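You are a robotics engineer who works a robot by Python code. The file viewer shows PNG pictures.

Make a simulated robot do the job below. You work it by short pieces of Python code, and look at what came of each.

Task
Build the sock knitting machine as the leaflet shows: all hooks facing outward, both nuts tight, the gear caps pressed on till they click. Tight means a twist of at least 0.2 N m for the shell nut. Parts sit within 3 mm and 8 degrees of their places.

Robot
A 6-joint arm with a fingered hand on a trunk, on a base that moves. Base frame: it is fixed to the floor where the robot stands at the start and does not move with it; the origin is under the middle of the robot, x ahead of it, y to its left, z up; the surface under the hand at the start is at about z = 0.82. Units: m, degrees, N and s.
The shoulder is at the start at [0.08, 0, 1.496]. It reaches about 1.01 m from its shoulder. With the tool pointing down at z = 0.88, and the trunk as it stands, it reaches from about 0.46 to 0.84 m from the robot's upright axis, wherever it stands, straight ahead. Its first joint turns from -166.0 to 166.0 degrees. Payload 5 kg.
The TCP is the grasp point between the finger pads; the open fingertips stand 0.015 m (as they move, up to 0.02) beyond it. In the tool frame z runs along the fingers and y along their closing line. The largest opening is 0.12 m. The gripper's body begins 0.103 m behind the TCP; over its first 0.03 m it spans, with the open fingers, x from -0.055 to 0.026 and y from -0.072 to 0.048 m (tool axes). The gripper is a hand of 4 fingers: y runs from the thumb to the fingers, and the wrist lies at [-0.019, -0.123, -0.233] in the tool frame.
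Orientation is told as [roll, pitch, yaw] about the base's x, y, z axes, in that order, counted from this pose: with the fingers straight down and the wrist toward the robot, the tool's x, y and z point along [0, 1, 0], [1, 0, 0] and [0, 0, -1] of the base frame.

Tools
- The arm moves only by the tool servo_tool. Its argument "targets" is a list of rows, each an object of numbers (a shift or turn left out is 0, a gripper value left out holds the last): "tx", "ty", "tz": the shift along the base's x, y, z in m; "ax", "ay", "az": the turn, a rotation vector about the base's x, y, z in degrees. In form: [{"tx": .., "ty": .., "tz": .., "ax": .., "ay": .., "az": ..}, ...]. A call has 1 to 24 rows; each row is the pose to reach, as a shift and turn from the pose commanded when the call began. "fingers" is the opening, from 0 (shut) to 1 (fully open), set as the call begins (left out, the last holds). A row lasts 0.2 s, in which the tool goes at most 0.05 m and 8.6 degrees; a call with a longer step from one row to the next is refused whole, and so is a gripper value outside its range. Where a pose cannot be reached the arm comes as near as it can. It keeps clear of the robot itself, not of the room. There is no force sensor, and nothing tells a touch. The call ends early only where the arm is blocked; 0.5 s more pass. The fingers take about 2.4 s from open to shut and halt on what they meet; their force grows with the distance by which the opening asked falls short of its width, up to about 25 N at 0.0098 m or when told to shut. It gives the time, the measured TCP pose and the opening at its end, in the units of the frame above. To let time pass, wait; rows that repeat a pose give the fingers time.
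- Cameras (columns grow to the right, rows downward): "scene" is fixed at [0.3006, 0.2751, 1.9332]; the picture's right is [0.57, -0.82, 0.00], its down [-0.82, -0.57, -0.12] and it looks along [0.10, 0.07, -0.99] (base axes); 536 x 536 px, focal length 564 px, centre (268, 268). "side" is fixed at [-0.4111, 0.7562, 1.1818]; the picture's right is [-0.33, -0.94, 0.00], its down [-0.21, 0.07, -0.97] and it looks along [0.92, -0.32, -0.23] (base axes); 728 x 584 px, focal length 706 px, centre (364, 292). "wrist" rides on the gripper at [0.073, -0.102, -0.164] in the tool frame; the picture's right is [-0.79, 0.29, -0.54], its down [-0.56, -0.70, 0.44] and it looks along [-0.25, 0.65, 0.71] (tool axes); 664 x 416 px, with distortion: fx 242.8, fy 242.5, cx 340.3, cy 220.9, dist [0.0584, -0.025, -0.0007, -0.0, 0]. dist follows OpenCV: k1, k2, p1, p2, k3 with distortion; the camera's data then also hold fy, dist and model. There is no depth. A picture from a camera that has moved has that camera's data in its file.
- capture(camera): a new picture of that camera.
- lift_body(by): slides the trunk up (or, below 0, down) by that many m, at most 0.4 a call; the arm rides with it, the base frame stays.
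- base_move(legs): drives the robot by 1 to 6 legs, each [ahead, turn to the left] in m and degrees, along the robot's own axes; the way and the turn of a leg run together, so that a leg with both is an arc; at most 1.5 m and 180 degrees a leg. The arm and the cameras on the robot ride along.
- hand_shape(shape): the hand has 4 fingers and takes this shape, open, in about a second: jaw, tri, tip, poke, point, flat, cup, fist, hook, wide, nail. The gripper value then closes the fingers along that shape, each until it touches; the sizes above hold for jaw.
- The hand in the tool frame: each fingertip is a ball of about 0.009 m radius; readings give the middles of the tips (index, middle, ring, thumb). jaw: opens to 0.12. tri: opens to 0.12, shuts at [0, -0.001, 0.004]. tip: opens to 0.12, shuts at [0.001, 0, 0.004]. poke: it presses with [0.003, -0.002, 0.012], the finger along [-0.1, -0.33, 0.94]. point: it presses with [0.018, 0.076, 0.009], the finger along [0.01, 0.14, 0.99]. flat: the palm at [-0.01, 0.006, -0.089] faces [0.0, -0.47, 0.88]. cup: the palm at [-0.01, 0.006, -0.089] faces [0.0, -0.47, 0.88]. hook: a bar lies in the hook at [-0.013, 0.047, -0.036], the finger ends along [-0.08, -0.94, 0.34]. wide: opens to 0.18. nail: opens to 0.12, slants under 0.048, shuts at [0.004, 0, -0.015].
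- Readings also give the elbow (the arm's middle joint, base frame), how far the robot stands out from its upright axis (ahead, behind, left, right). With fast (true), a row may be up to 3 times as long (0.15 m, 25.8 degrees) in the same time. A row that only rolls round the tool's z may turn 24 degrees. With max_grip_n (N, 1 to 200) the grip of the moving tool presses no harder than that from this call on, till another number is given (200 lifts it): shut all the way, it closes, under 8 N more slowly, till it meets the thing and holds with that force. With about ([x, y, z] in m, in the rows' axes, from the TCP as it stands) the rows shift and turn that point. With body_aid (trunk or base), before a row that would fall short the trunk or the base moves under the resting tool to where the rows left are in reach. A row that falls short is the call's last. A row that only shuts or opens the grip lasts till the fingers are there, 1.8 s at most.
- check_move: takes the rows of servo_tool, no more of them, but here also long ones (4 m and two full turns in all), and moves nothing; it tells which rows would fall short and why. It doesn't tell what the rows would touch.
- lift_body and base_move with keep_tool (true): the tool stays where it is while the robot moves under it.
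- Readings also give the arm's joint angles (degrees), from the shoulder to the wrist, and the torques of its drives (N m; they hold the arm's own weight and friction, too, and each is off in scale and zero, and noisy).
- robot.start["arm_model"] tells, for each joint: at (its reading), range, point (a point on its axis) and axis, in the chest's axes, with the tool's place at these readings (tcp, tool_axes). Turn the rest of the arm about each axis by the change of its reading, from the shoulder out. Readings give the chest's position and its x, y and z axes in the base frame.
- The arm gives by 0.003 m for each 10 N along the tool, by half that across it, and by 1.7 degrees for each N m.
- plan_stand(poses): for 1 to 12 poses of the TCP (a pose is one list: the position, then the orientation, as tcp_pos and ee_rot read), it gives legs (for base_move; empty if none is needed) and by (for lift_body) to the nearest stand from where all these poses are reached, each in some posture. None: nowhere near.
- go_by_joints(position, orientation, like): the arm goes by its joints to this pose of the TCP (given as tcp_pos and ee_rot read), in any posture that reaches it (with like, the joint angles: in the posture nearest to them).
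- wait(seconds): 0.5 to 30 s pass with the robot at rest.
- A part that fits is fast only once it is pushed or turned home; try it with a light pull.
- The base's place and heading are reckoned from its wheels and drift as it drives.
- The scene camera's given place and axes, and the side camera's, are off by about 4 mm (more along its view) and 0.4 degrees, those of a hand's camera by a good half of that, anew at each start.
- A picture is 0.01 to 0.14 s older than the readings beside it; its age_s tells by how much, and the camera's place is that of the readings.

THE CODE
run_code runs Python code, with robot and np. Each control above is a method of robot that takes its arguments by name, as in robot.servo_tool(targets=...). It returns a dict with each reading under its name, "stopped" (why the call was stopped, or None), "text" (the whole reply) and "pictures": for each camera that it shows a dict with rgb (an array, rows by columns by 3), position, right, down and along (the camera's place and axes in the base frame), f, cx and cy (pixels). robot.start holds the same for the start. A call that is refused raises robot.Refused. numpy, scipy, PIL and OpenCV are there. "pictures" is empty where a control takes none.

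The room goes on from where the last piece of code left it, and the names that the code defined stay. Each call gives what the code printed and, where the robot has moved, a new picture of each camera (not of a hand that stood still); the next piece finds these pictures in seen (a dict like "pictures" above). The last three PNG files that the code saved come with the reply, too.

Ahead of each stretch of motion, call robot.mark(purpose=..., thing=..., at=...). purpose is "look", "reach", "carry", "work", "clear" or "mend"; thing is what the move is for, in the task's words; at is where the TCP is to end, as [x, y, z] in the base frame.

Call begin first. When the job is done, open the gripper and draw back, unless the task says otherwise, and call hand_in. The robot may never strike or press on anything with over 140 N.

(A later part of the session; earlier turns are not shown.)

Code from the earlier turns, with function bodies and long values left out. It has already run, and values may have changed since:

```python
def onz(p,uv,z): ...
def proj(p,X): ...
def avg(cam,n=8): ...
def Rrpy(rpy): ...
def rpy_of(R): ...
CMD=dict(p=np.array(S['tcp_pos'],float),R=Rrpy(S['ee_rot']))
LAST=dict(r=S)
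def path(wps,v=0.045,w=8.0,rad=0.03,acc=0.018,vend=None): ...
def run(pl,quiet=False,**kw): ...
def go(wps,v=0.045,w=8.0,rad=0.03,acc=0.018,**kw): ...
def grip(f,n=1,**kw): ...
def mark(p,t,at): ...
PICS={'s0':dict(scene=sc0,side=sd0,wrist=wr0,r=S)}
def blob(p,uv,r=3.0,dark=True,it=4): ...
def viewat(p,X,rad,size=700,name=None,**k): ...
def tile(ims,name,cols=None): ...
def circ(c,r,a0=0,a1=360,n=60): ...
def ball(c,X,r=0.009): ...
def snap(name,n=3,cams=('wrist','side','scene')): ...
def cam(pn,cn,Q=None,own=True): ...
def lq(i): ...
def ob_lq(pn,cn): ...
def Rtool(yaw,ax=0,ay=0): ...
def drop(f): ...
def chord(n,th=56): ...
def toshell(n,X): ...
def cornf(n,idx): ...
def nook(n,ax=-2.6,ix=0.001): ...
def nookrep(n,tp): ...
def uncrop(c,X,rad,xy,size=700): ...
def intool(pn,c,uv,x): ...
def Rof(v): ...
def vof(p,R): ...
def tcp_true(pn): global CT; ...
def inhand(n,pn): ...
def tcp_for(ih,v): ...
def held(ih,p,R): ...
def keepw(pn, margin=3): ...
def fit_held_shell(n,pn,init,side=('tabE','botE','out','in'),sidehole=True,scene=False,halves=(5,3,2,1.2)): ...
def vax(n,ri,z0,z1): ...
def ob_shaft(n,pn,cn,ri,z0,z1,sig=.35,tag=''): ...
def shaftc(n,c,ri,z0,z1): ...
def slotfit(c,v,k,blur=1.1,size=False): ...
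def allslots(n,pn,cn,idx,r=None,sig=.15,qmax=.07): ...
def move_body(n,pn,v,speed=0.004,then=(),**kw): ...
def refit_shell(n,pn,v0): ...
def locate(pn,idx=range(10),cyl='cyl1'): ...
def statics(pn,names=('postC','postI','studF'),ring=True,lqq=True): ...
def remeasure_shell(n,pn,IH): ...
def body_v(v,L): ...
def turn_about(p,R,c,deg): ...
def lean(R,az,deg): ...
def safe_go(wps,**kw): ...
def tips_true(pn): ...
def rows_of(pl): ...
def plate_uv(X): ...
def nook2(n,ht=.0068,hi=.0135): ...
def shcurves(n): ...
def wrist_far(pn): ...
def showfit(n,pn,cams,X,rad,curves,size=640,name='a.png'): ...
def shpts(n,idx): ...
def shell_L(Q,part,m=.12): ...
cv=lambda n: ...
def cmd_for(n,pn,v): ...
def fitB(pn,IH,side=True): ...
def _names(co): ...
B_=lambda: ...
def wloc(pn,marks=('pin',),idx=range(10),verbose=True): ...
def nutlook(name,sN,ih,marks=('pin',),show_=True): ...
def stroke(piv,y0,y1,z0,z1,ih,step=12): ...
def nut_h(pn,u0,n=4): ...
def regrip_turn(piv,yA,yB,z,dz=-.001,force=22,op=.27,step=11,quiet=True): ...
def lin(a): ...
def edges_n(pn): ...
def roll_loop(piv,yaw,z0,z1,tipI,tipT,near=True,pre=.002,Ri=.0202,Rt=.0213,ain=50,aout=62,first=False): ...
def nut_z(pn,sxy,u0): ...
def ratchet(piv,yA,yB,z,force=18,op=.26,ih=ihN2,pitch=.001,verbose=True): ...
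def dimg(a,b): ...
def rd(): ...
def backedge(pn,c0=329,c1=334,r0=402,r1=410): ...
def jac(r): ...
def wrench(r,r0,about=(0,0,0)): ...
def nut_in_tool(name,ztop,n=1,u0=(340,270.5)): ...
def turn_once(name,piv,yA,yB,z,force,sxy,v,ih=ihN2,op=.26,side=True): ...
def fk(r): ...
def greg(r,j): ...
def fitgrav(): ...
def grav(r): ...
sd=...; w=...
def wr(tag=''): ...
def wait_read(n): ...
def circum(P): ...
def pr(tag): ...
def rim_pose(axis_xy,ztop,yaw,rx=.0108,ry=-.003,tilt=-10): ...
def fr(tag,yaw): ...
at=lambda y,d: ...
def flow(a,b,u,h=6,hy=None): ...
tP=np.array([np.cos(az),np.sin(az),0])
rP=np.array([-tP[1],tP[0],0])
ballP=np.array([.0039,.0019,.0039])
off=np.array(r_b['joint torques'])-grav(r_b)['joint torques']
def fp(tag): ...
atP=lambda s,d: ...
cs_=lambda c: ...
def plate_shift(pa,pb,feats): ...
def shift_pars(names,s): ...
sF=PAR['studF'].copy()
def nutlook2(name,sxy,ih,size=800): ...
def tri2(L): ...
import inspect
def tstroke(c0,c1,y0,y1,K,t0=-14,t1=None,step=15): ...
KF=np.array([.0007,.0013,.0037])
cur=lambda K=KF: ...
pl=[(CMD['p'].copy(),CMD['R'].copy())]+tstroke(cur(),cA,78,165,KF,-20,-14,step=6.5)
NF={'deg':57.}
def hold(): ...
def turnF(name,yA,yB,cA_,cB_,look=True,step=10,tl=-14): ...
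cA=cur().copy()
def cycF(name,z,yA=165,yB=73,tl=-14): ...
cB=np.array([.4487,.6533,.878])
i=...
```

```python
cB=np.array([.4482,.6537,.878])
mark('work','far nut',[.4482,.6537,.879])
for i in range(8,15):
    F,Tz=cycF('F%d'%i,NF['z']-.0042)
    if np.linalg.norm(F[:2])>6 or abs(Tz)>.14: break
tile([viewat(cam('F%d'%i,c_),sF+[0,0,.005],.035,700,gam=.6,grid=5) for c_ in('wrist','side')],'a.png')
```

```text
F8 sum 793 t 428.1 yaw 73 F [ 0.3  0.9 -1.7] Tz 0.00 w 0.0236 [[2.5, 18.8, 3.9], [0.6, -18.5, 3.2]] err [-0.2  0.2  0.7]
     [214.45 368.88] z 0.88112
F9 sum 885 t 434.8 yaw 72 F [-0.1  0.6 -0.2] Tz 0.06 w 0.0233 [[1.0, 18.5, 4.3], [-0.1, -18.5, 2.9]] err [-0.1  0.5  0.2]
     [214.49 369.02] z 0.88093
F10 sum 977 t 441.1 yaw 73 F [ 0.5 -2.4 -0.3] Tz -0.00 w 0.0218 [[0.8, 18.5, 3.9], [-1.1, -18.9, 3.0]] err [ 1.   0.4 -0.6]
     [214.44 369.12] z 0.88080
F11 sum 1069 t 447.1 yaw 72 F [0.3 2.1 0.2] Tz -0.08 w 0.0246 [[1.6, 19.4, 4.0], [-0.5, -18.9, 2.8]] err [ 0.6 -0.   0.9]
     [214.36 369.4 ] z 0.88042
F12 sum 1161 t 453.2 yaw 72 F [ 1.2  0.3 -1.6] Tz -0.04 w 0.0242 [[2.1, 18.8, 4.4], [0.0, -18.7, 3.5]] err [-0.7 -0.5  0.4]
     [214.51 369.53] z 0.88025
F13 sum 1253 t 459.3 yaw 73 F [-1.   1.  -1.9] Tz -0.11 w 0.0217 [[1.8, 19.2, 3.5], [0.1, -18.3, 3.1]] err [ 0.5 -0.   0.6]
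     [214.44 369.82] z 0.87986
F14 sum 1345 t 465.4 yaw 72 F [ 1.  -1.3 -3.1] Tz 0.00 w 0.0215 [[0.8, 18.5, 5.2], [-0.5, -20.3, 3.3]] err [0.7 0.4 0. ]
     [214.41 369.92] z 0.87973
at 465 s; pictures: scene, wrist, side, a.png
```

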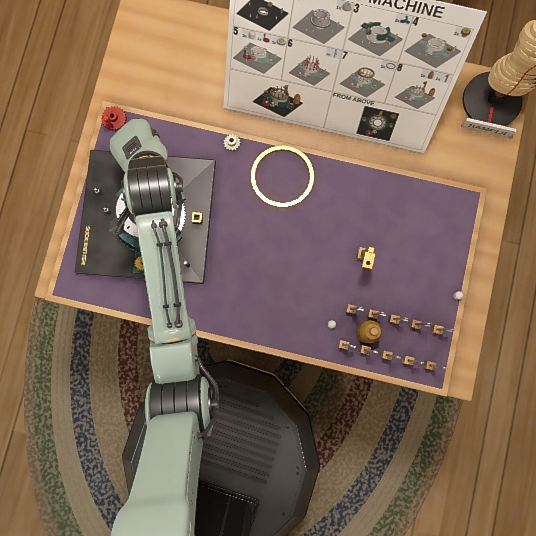

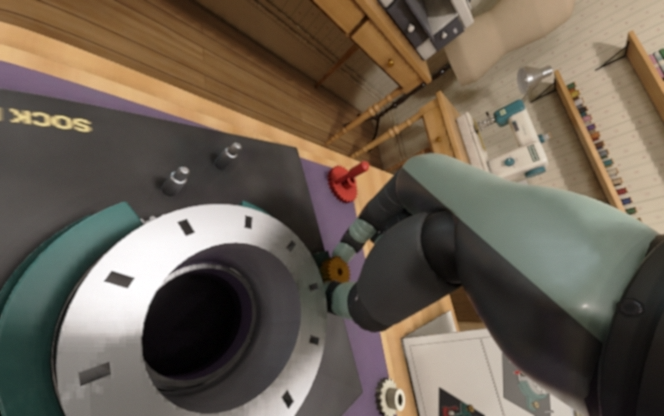

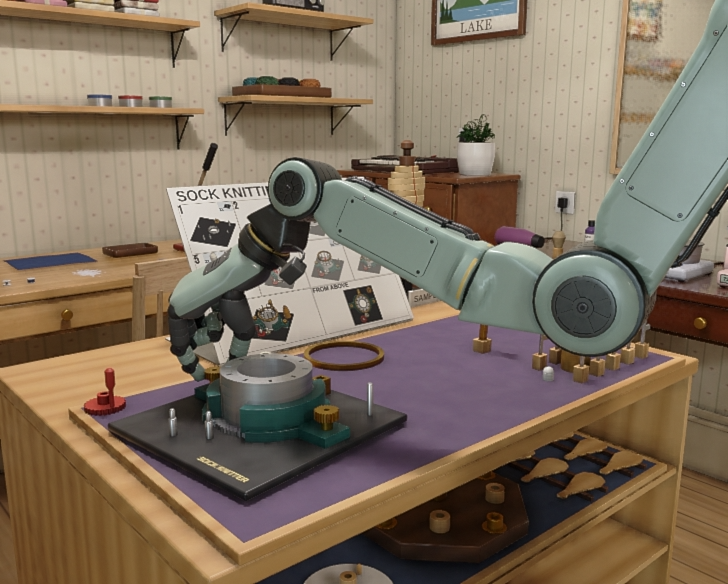

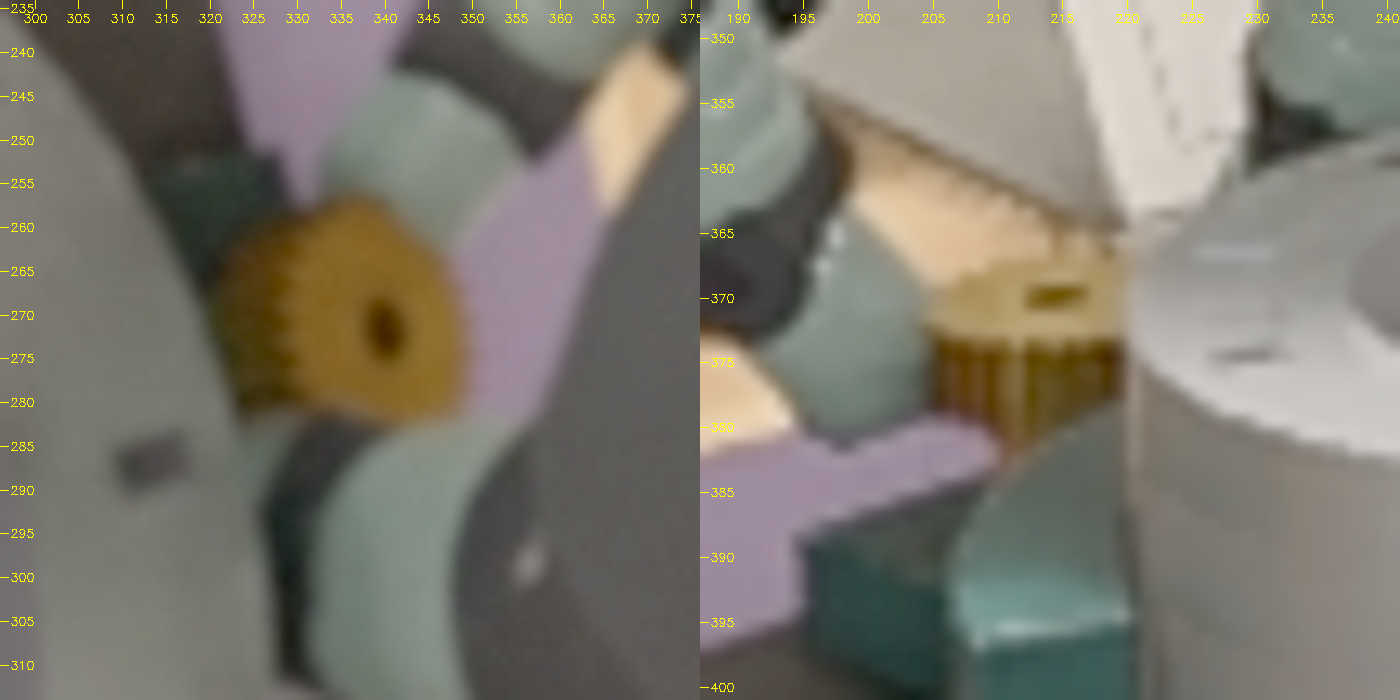

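```python
F,Tz=cycF('F15',NF['z']-.0045)
def zfine(name,n=8):
    PICS[name]['side']=avg('side',n);u=blob(PICS[name]['side'],np.array(NF['u'],float),3.2);c=cam(name,'side');zs=np.linspace(.87,.89,201);v=proj(c,np.c_[np.tile(sF[:2],(201,1)),zs])[:,1];return np.round(u,2),float(np.interp(-u[1],-v,zs))
print(zfine('F15'))
tile([viewat(cam('F%d'%i,'side'),sF+[0,0,.005],.02,480,gam=.6) for i in (12,13,14,15)],'a.png')
```

```text
F15 sum 1437 t 471.6 yaw 72 F [ 2.4 -2.2 -3.8] Tz -0.08 w 0.0179 [[1.8, 19.6, 4.5], [0.4, -18.7, 3.9]] err [-1.4 -0.4  0.1]
     [214.73 370.09] z 0.87950
(array([214.72, 370.09]), 0.8794993381162134)
at 472 s; pictures: scene, wrist, side, a.png
```

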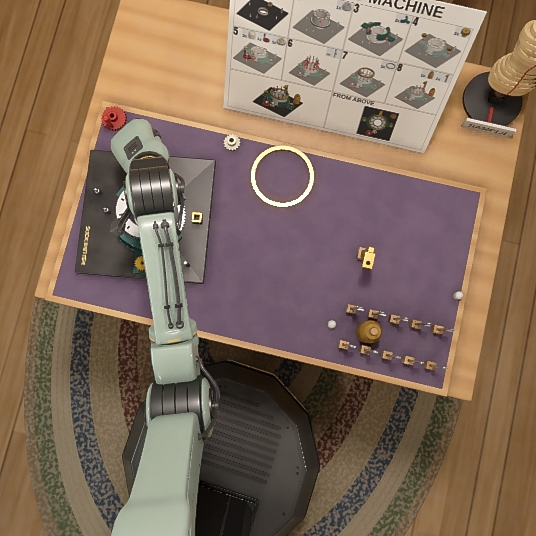

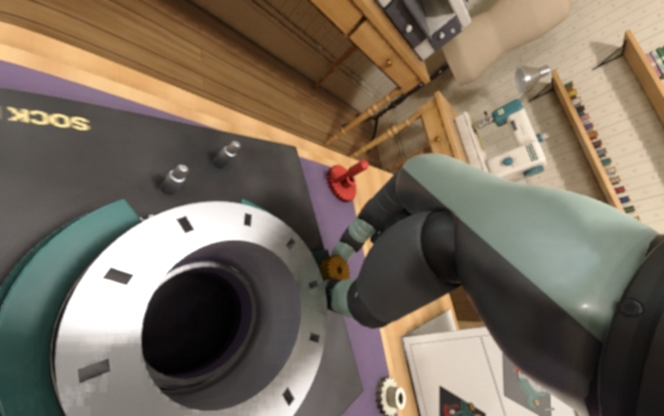

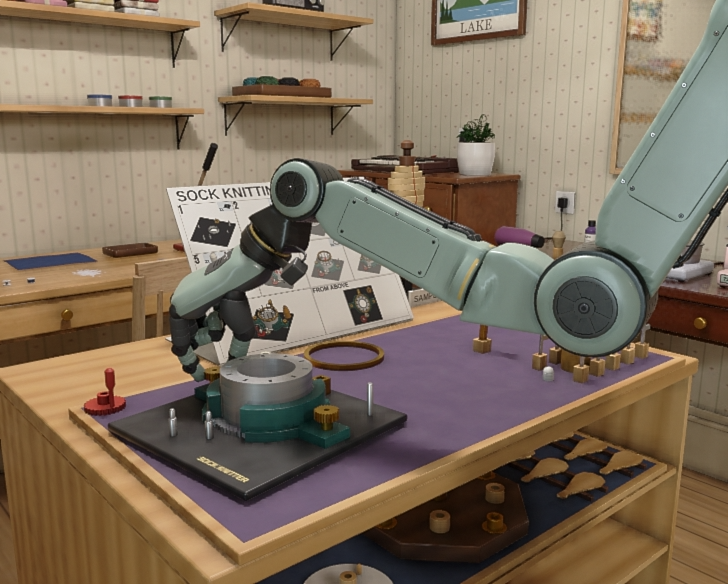

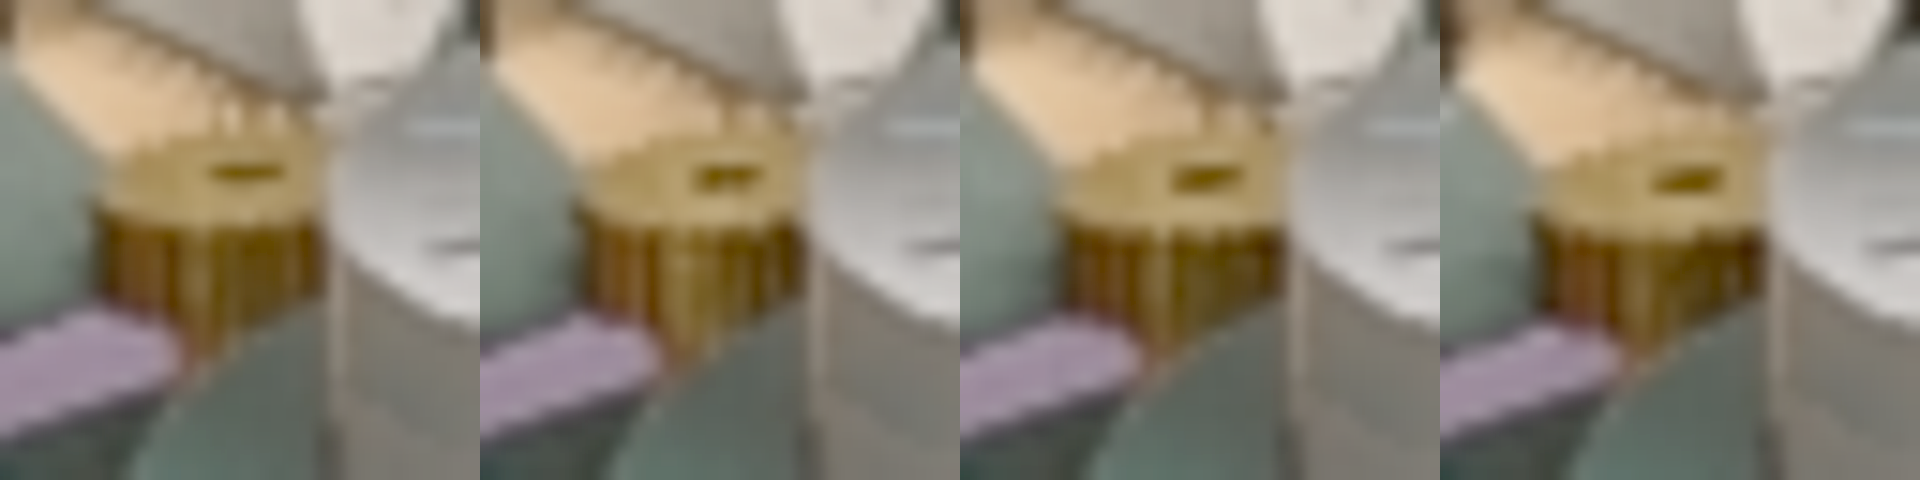

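```python
F,Tz=cycF('F16a',NF['z']-.0045,yB=81)
print(zfine('F16a',4))
b=cur().copy()
if np.linalg.norm(F[:2])<8:
    run(tstroke(b,b,81,73,KF,-14,step=4),quiet=True);NF['deg']+=8;wr()
    PICS['F16b']={'r':LAST['r'],'wrist':avg('wrist',1),'cmd':(CMD['p'].copy(),CMD['R'].copy())};print(zfine('F16b',4))
tile([viewat(cam(n,c_),sF+[0,0,.005],.02,480,gam=.6) for c_ in('side','wrist') for n in ('F15','F16a','F16b') if n in PICS],'a.png',3)
```

```text
F16a sum 1521 t 478.1 yaw 81 F [-1.1 -4.1 -4.5] Tz -0.00 w 0.0195 [[2.1, 19.0, 4.8], [-1.6, -19.0, 3.3]] err [ 1.5 -0.1  0.3]
     [214.49 370.3 ] z 0.87922
(array([214.51, 370.3 ]), 0.8792169554900956)
 t 478.8 yaw 73 F [-1.2 -2.9 -5.1] Tz -0.17 w 0.0193 [[1.3, 18.5, 5.0], [-1.6, -19.0, 3.3]] err [ 1.4 -0.3  0.1]
(array([214.52, 370.3 ]), 0.8792232248882663)
at 479 s; pictures: scene, wrist, side, a.png
```

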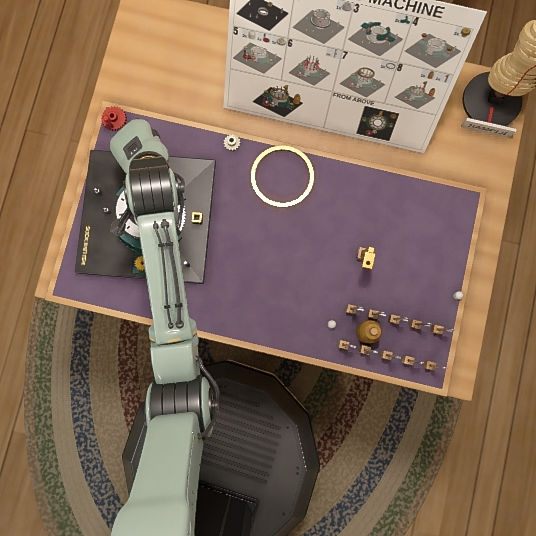

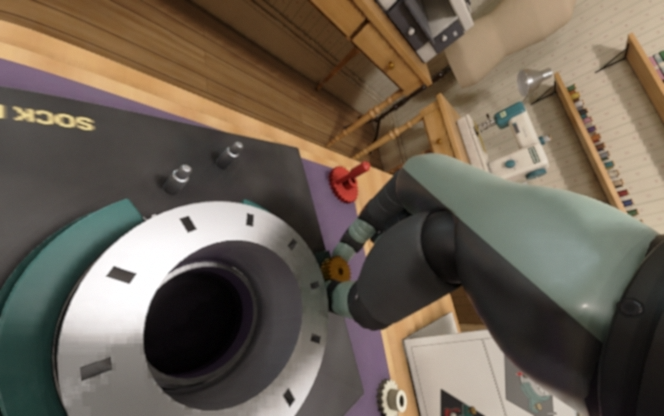

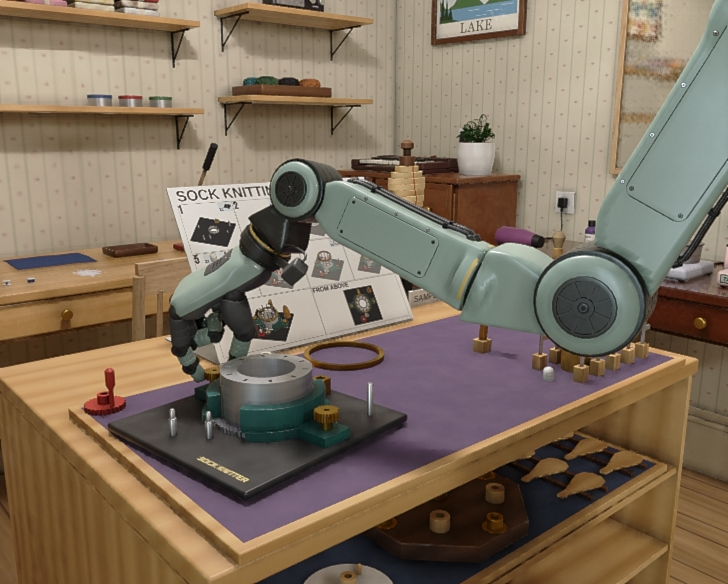

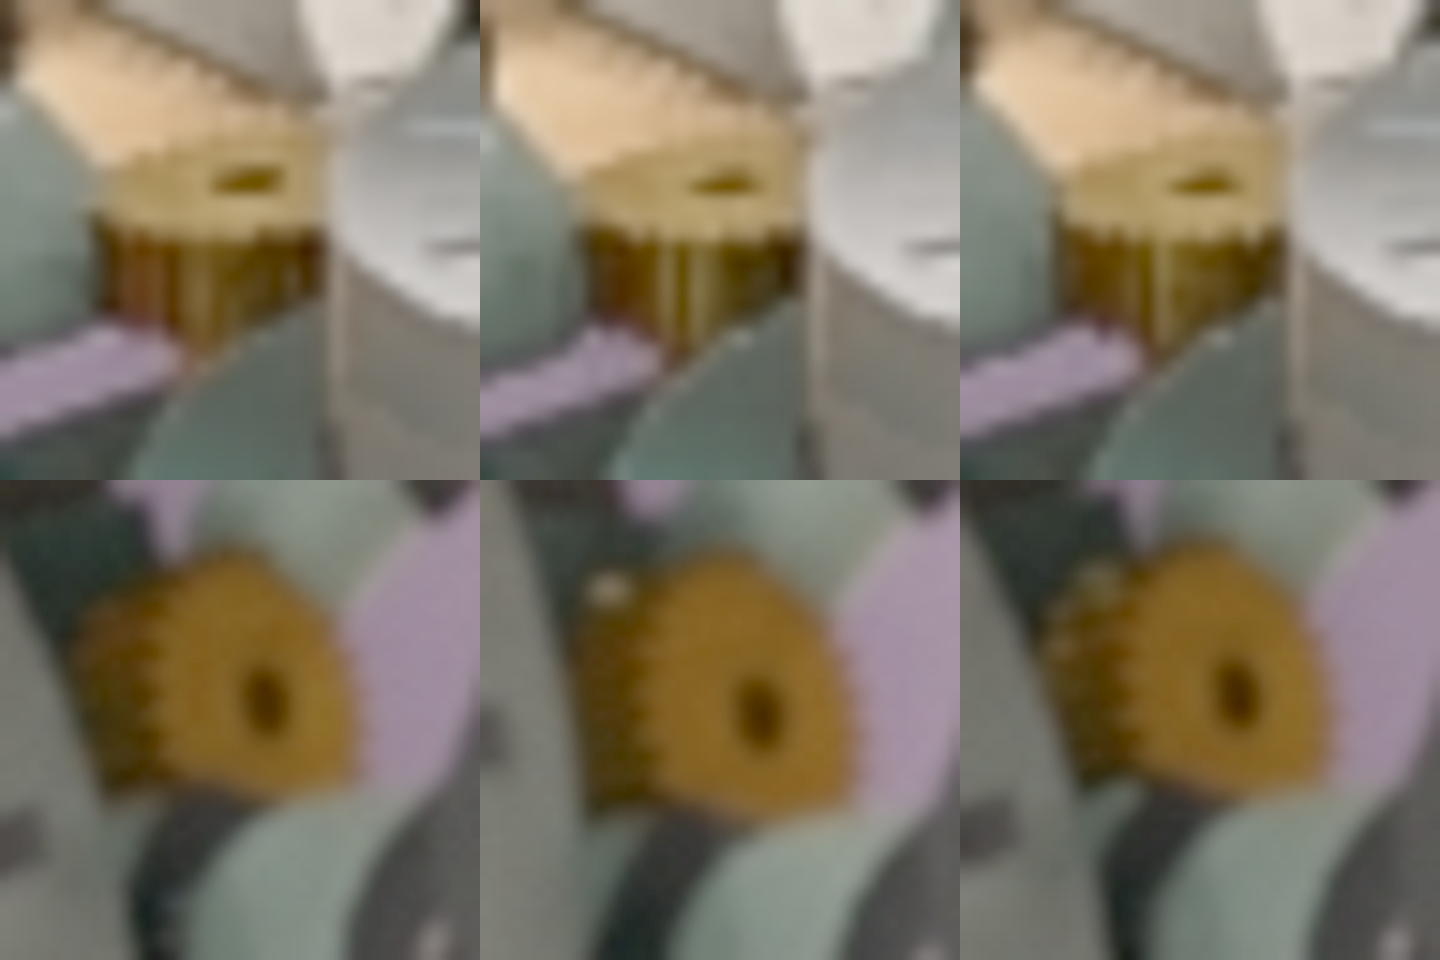

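```python
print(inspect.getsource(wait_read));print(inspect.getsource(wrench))
import re
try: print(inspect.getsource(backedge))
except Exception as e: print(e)
r_a=wait_read(4);w,sd=wrench(r_a,grav(r_a));print(np.round(w,3),np.round(sd,3))
```

```text
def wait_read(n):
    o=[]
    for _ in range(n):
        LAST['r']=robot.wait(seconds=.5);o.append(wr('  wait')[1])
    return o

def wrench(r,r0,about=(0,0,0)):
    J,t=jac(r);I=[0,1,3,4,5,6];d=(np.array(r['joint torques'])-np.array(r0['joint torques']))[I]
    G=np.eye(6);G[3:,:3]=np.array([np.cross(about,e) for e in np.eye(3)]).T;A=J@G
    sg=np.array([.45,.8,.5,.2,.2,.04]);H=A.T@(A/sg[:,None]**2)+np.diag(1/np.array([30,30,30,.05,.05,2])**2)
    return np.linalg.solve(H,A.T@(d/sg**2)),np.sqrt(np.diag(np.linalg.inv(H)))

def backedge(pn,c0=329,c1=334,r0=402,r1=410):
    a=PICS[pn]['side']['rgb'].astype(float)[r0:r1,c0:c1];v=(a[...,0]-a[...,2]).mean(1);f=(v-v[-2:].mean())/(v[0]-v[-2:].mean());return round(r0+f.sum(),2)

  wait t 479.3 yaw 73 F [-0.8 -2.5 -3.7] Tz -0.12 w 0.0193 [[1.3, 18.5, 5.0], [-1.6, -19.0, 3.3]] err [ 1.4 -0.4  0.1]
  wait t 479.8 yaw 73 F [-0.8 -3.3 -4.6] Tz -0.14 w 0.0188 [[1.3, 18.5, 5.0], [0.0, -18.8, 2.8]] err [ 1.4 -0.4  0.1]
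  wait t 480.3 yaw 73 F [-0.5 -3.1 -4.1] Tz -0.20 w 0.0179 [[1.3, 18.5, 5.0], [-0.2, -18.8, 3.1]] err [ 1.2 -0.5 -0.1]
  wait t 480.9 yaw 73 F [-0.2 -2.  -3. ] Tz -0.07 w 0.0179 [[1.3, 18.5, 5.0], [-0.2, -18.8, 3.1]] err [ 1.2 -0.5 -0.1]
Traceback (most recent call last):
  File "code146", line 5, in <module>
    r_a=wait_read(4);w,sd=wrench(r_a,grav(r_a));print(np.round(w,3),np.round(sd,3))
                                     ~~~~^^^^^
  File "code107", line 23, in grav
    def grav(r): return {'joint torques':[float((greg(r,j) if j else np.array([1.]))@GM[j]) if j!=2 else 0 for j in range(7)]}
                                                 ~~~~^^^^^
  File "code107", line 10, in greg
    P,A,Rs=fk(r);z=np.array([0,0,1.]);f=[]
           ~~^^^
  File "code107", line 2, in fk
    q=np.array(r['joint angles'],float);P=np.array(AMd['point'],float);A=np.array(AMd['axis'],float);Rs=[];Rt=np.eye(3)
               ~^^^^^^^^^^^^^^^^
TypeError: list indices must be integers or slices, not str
at 481 s; pictures: scene, wrist, side
```

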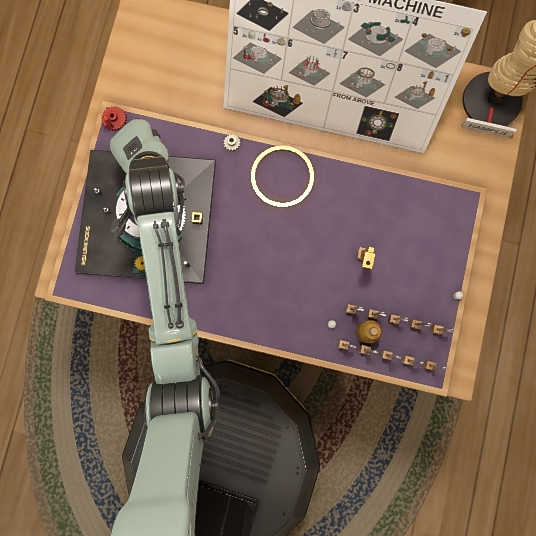

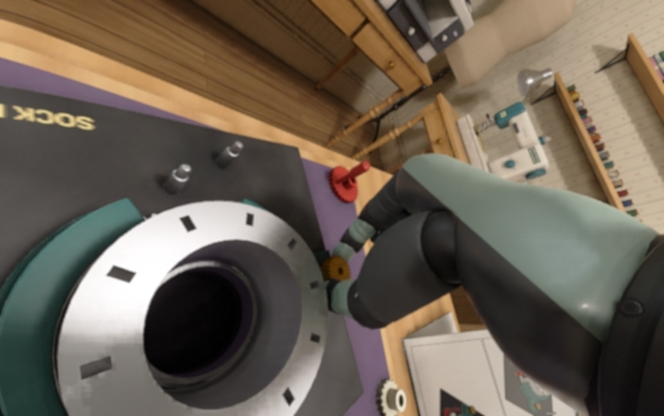

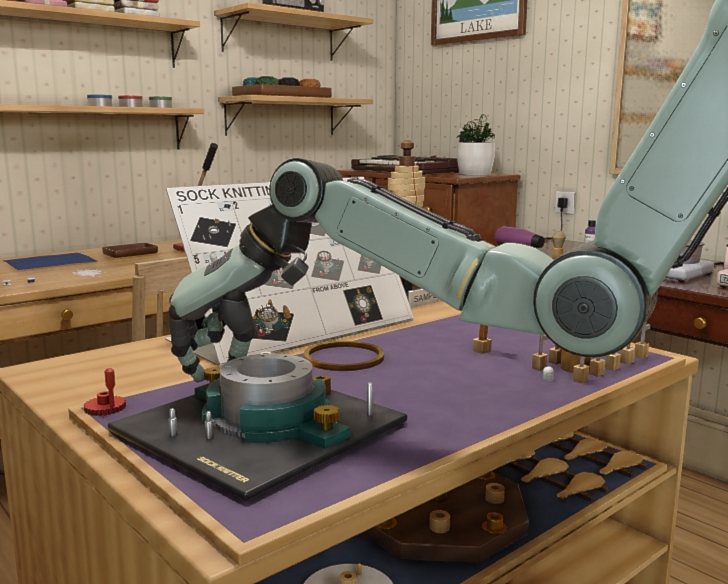

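```python
print(ballP,off,tP,rP)
RP=Rtool(114,0,-7)
nutF=np.r_[sF[:2],.8792]
cP=nutF+rP*.0108+[0,0,.009]          # ball centre at first touch
offF=np.array([.0002,-.0013,-.0007]) # true - commanded here
pP=cP-RP@ballP-offF
up=pP+[0,0,.038]-tP*.008
mark('work','far nut',up)
run(hold()+path([(CMD['p']+[0,0,.02],Rtool(85,0,-12),.02),(up,RP)],rad=.01),fingers=.26)
r=robot.hand_shape(shape='poke');LAST['r']=r;wr();print(r['fingertips'])
snap('pF0',2);wloc('pF0',())
```

```text
[0.0039 0.0019 0.0039] [ 0.4151 -0.5459  1.15    0.18   -0.0714 -0.0275 -0.0355] [ 0.8381 -0.5455  0.    ] [0.5455 0.8381 0.    ]
t 484.6 tcp [0.4491, 0.666, 0.9313] [-6.9, 0.3, 113.5] err mm [-2.1 -0.4  0.1] deg [-0.31 -0.03 -0.5 ] w 0.0301 stop None
   q [-17.2, 35.5, 0.0, 74.8, 34.7, -94.6, -73.6] tq [-0.17, 24.61, 0.92, 9.95, 1.24, 0.56, 0.2] chest [-0.0781, 0.1869, 1.3932]
 t 486.2 yaw 114 F [-0.4 -0.1 -0. ] Tz 0.09 w 0.0 [[2.8, 3.8, 5.6], [12.7, -0.4, -44.0]] err [ 1.9  0.4 -0.5]
[[0.0028, 0.0038, 0.0056], [-0.0119, -0.0036, -0.0499], [-0.0333, -0.0077, -0.0605], [0.0127, -0.0004, -0.044]]
0:(0.07,0.04 q0.02) 1:(-0.11,-0.11 q0.02) 2:(-0.03,-0.05 q0.02) 3:(0.05,0.08 q0.02) 4:(0.02,0.05 q0.03) 5:(0.01,-0.03 q0.02) 6:(-0.03,0.00 q0.03) 7:(0.02,-0.01 q0.03) 8:(-0.08,-0.02 q0.04) 9:(0.09,0.02 q0.03) [] 
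true-read [ 1.86 -1.84 -0.28] true-cmd [-0.1  -2.29 -0.03]
at 486 s; pictures: scene, wrist, side
```

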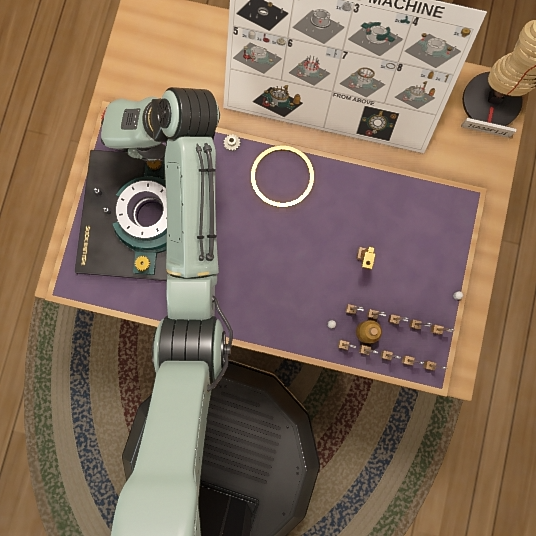

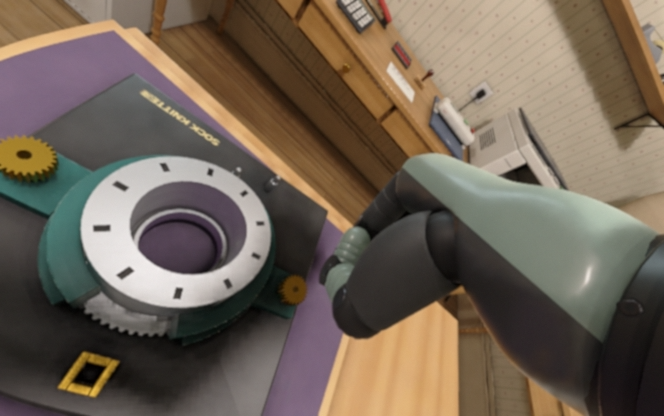

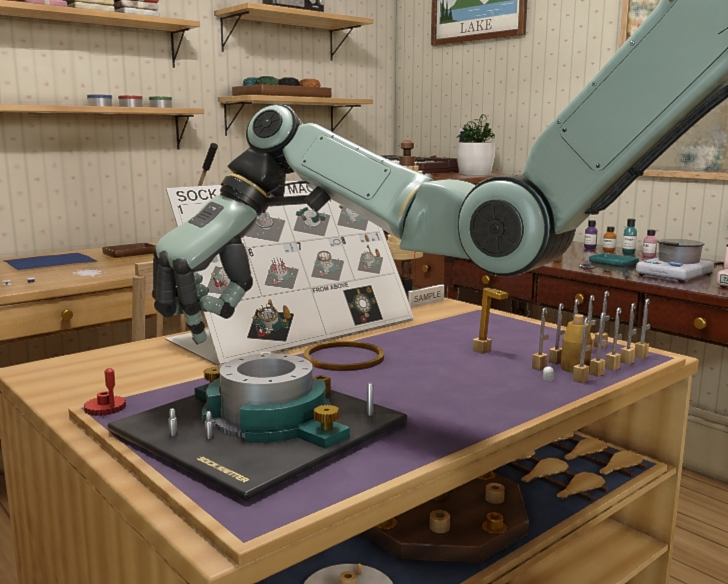

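```python
c=cam('pF0','wrist');u=blob(c,proj(c,nutF),3);nutW=onz(c,u,.8792);print(u,(nutW-nutF)*1e3)
r_free=[LAST['r']]
offF=np.array([.0001,-.002,-.0003])
pP=cP-RP@ballP-offF
mark('reach','far nut',pP)
go([(pP+[0,0,.002],RP,.02)]);wr();r_free.append(LAST['r'])
snap('pF1',2);wloc('pF1',())
p,R=tcp_true('pF1');bl=p+R@ballP;print('ball-nut t,r,z',np.round(np.array([tP,rP,[0,0,1]])@(bl-nutF)*1e3,1),LAST['r']['fingertips'][0])
tile([viewat(cam('pF1',c_),nutF+[0,0,.008],.03,800,gam=.6,grid=5,curves=[circ(nutF,.012),circ(nutF,.003),ball(cam('pF1',c_),bl,.009)]) for c_ in('wrist','side')],'a.png')
```

```text
[295.8371 289.3948] [0.2333 0.231  0.    ]
t 487.3 tcp [0.4573, 0.6622, 0.8943] [-6.9, 0.3, 113.6] err mm [-0.7 -0.5 -0.5] deg [-0.31 -0.03 -0.4 ] w 0.0 stop None
   q [-16.4, 34.9, 0.0, 69.5, 34.8, -90.3, -77.5] tq [-1.17, 24.21, 0.93, 10.35, 1.17, 0.37, 0.24] chest [-0.0782, 0.1868, 1.3932]
 t 487.3 yaw 114 F [0.3 0.8 0.8] Tz -0.06 w 0.0 [[3.7, 1.5, 3.9], [8.1, -4.4, -48.8]] err [ 0.9 -0.2  0.4]
0:(-0.01,0.01 q0.02) 1:(0.00,-0.01 q0.02) 2:(-0.03,-0.06 q0.02) 3:(-0.03,0.06 q0.03) 4:(0.03,0.01 q0.03) 5:(-0.04,-0.02 q0.02) 6:(0.01,-0.03 q0.03) 7:(0.01,-0.01 q0.04) 8:(0.01,0.01 q0.04) 9:(0.09,0.04 q0.02) [] 
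true-read [ 0.85 -2.23  0.44] true-cmd [ 0.18 -2.71 -0.11]
ball-nut t,r,z [ 0.5 10.3 11.2] [0.0037, 0.0015, 0.0039]
at 487 s; pictures: scene, wrist, side, a.png
```

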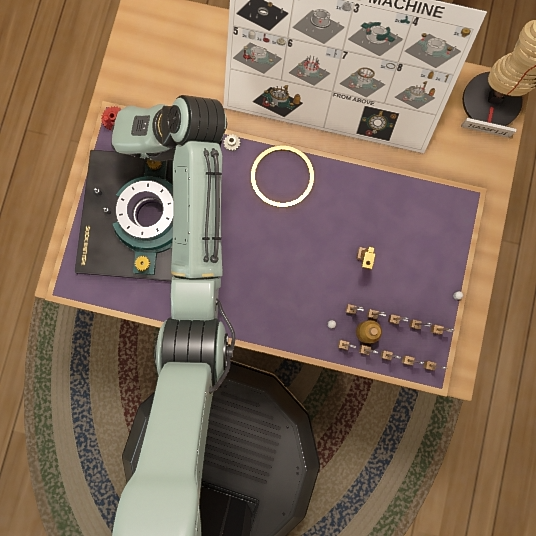

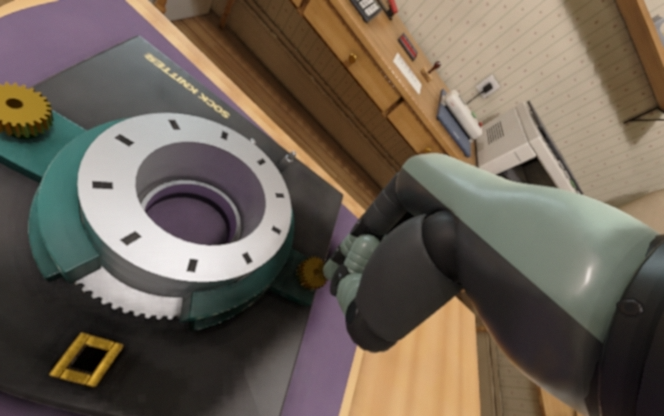

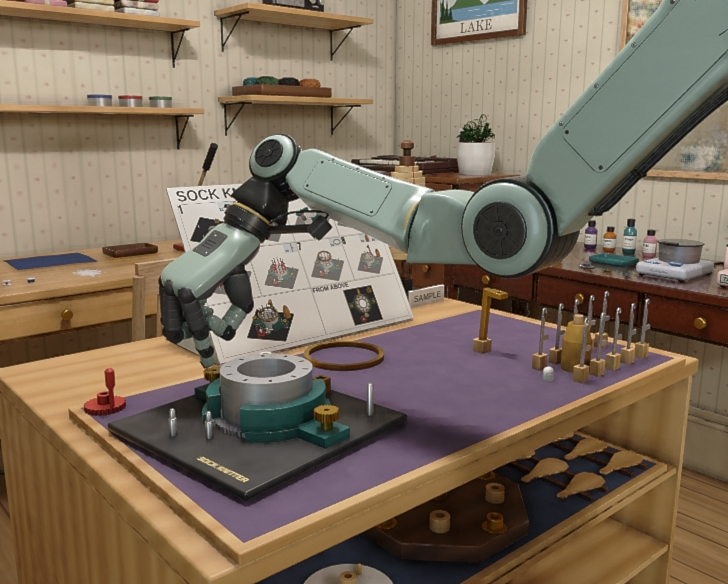

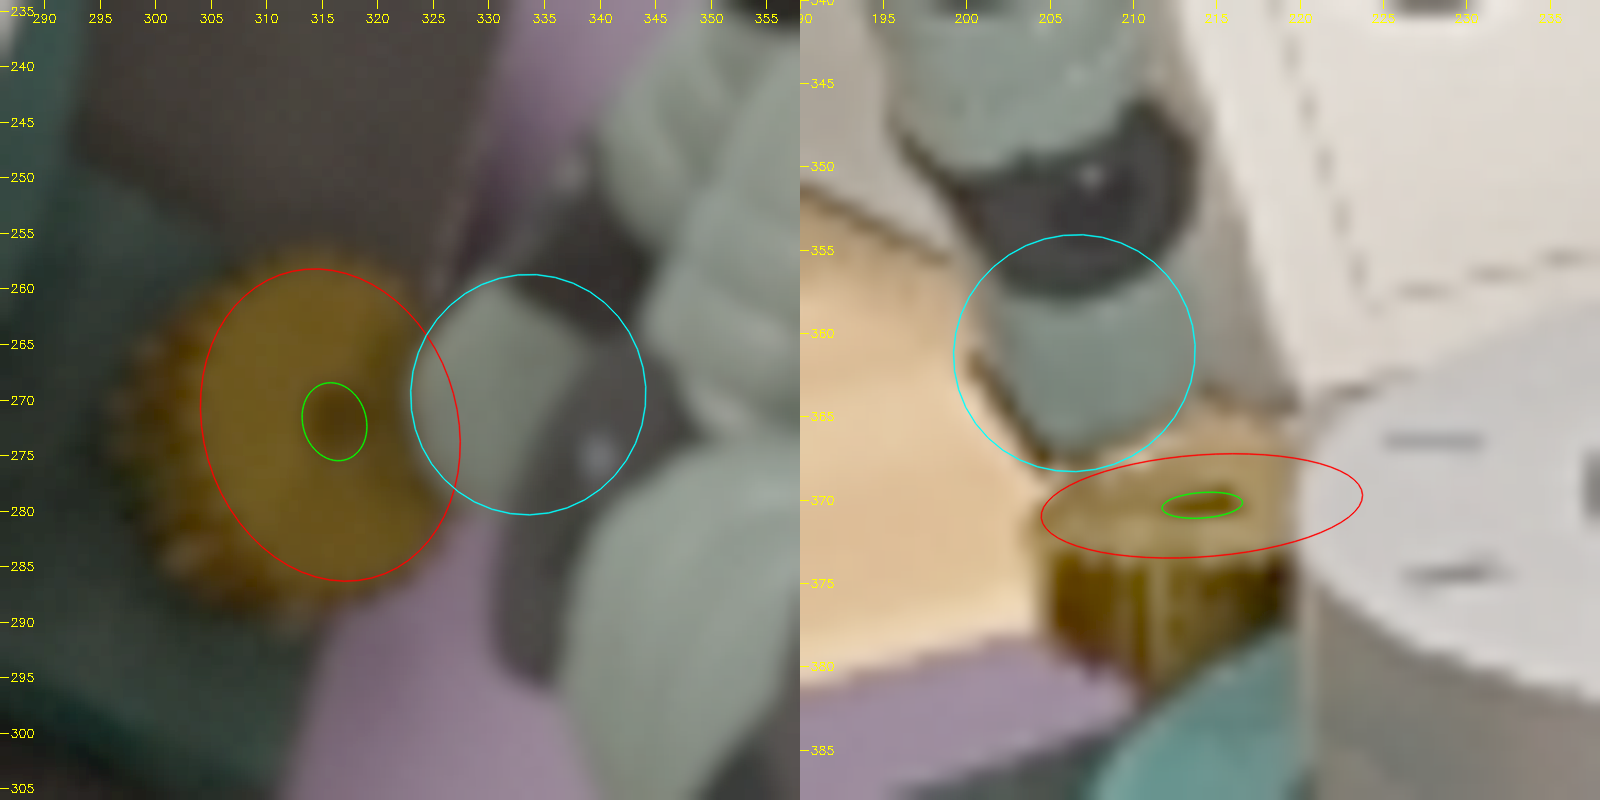

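```python
off=1.6*np.mean([np.array(r_['joint torques'])-np.array(grav(r_)['joint torques']) for r_ in r_free],0);print(off)
pT=CMD['p']+rP*.0005-tP*.0005-[0,0,.002]
b0=np.array(LAST['r']['tcp_pos'])+Rrpy(LAST['r']['ee_rot'])@ballP+(pT-CMD['p'])
at_=lambda d,s,q=0:(pT+[0,0,-d*1e-3]+tP*s*1e-3+rP*q*1e-3,RP)
mark('work','far nut',pT)
run([at_(0,0),at_(3,.3),at_(7,1.5),at_(12,3.5)],quiet=True);fp('12');snap('pF2',1,('wrist','side'))
run([at_(14.5,5.3),at_(17,7.1)],quiet=True);fp('17');snap('pF3',1,('wrist','side'))
tile([viewat(cam(n,c_),nutF+[0,0,.008],.03,600,gam=.6,grid=5,curves=[circ(nutF,.012),circ(nutF,.003)]) for c_ in('wrist','side') for n in('pF1','pF2','pF3')],'a.png',3)
```

```text
[-0.528  -0.0651  1.584  -0.1079 -0.0766 -0.0128 -0.0246]
12 t 488.6 F t,r,n [ 7.2  2.3 22.4] tip [4.3 0.2 4. ] ball moved [ 0.9  0.4 -0.5] err [ -4.1   0.8 -12.2] [-7.2, -0.3, 113.7]
17 t 489.5 F t,r,n [10.2  2.7 33.7] tip [4.3 0.2 4. ] ball moved [ 2.   1.  -0.8] err [ -6.6   1.4 -17.5] [-7.2, -0.5, 113.7]
at 490 s; pictures: scene, wrist, side, a.png
```

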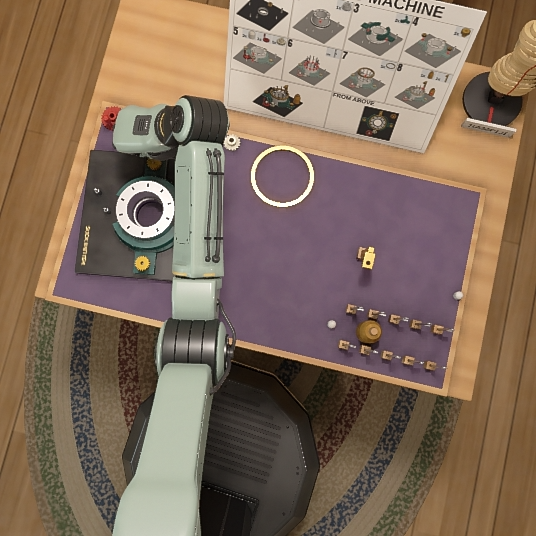

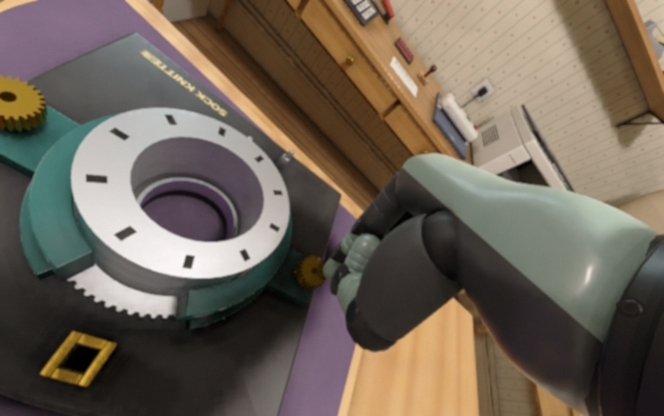

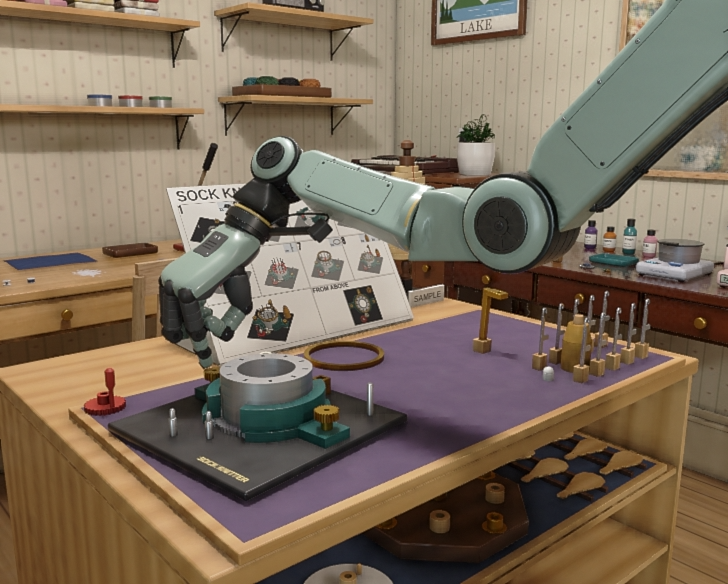

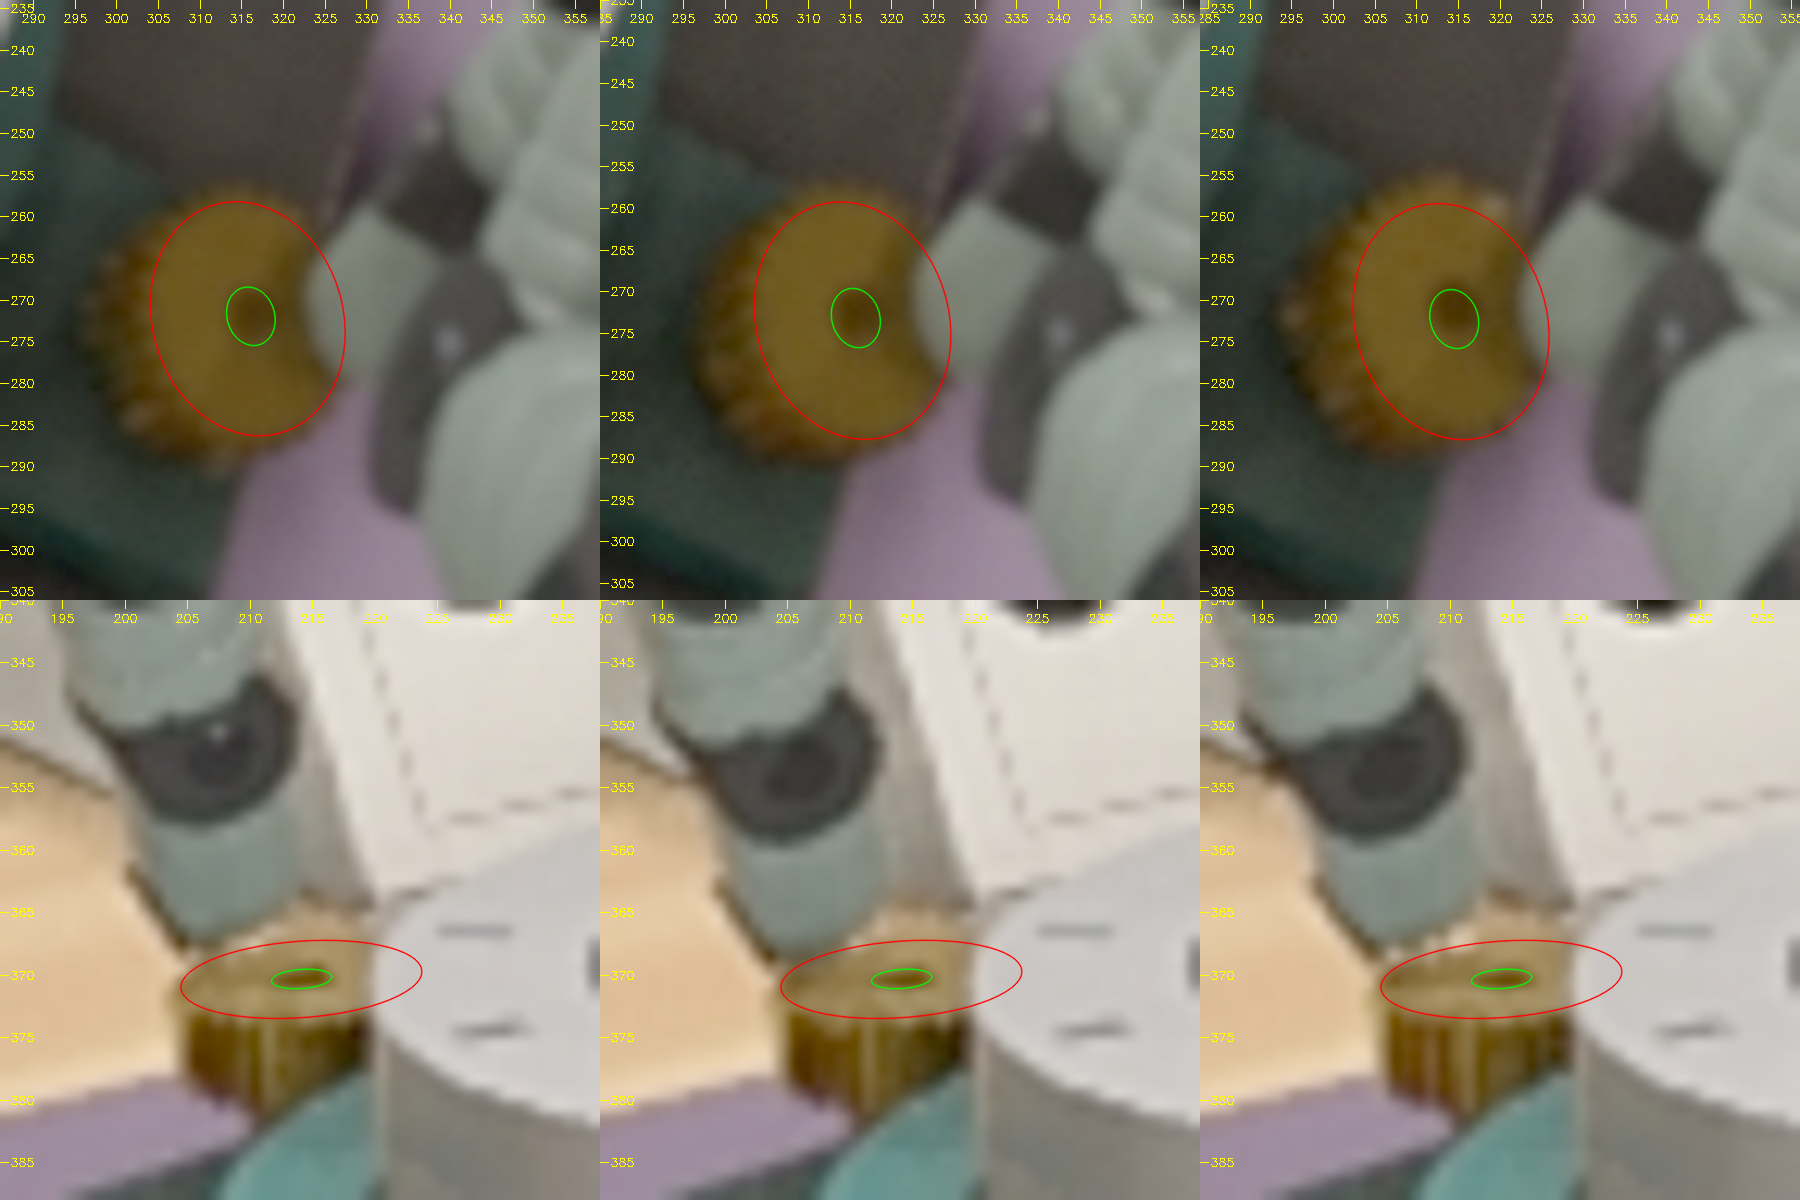

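```python
run([at_(19,8.3,-1.5),at_(21.5,10.3,-2.8)],quiet=True);F4,b4=fp('21.5');snap('pF4',1,('wrist','side'))
for n in('pF2','pF3','pF4'):
    wloc(n,(),verbose=False);p,R=tcp_true(n);bl=p+R@ballP;print(n,'ball-nut t,r,z',np.round(np.array([tP,rP,[0,0,1]])@(bl-nutF)*1e3,1))
tile([viewat(cam(n,c_),nutF+[0,0,.008],.03,600,gam=.6,grid=5,curves=[circ(nutF,.012),circ(nutF,.003)]) for c_ in('wrist','side') for n in('pF2','pF3','pF4')],'a.png',3)
```

```text
21.5 t 490.4 F t,r,n [10.8  4.1 40.4] tip [3.7 3.3 5. ] ball moved [ 3.3  0.3 -0.3] err [ -6.2   1.2 -22.3] [-7.4, -1.1, 113.8]
pF2 ball-nut t,r,z [-0.5 11.7  9.7]
pF3 ball-nut t,r,z [ 1.4 12.7 10.2]
pF4 ball-nut t,r,z [ 4.6  9.4 10.3]
at 490 s; pictures: scene, wrist, side, a.png
```

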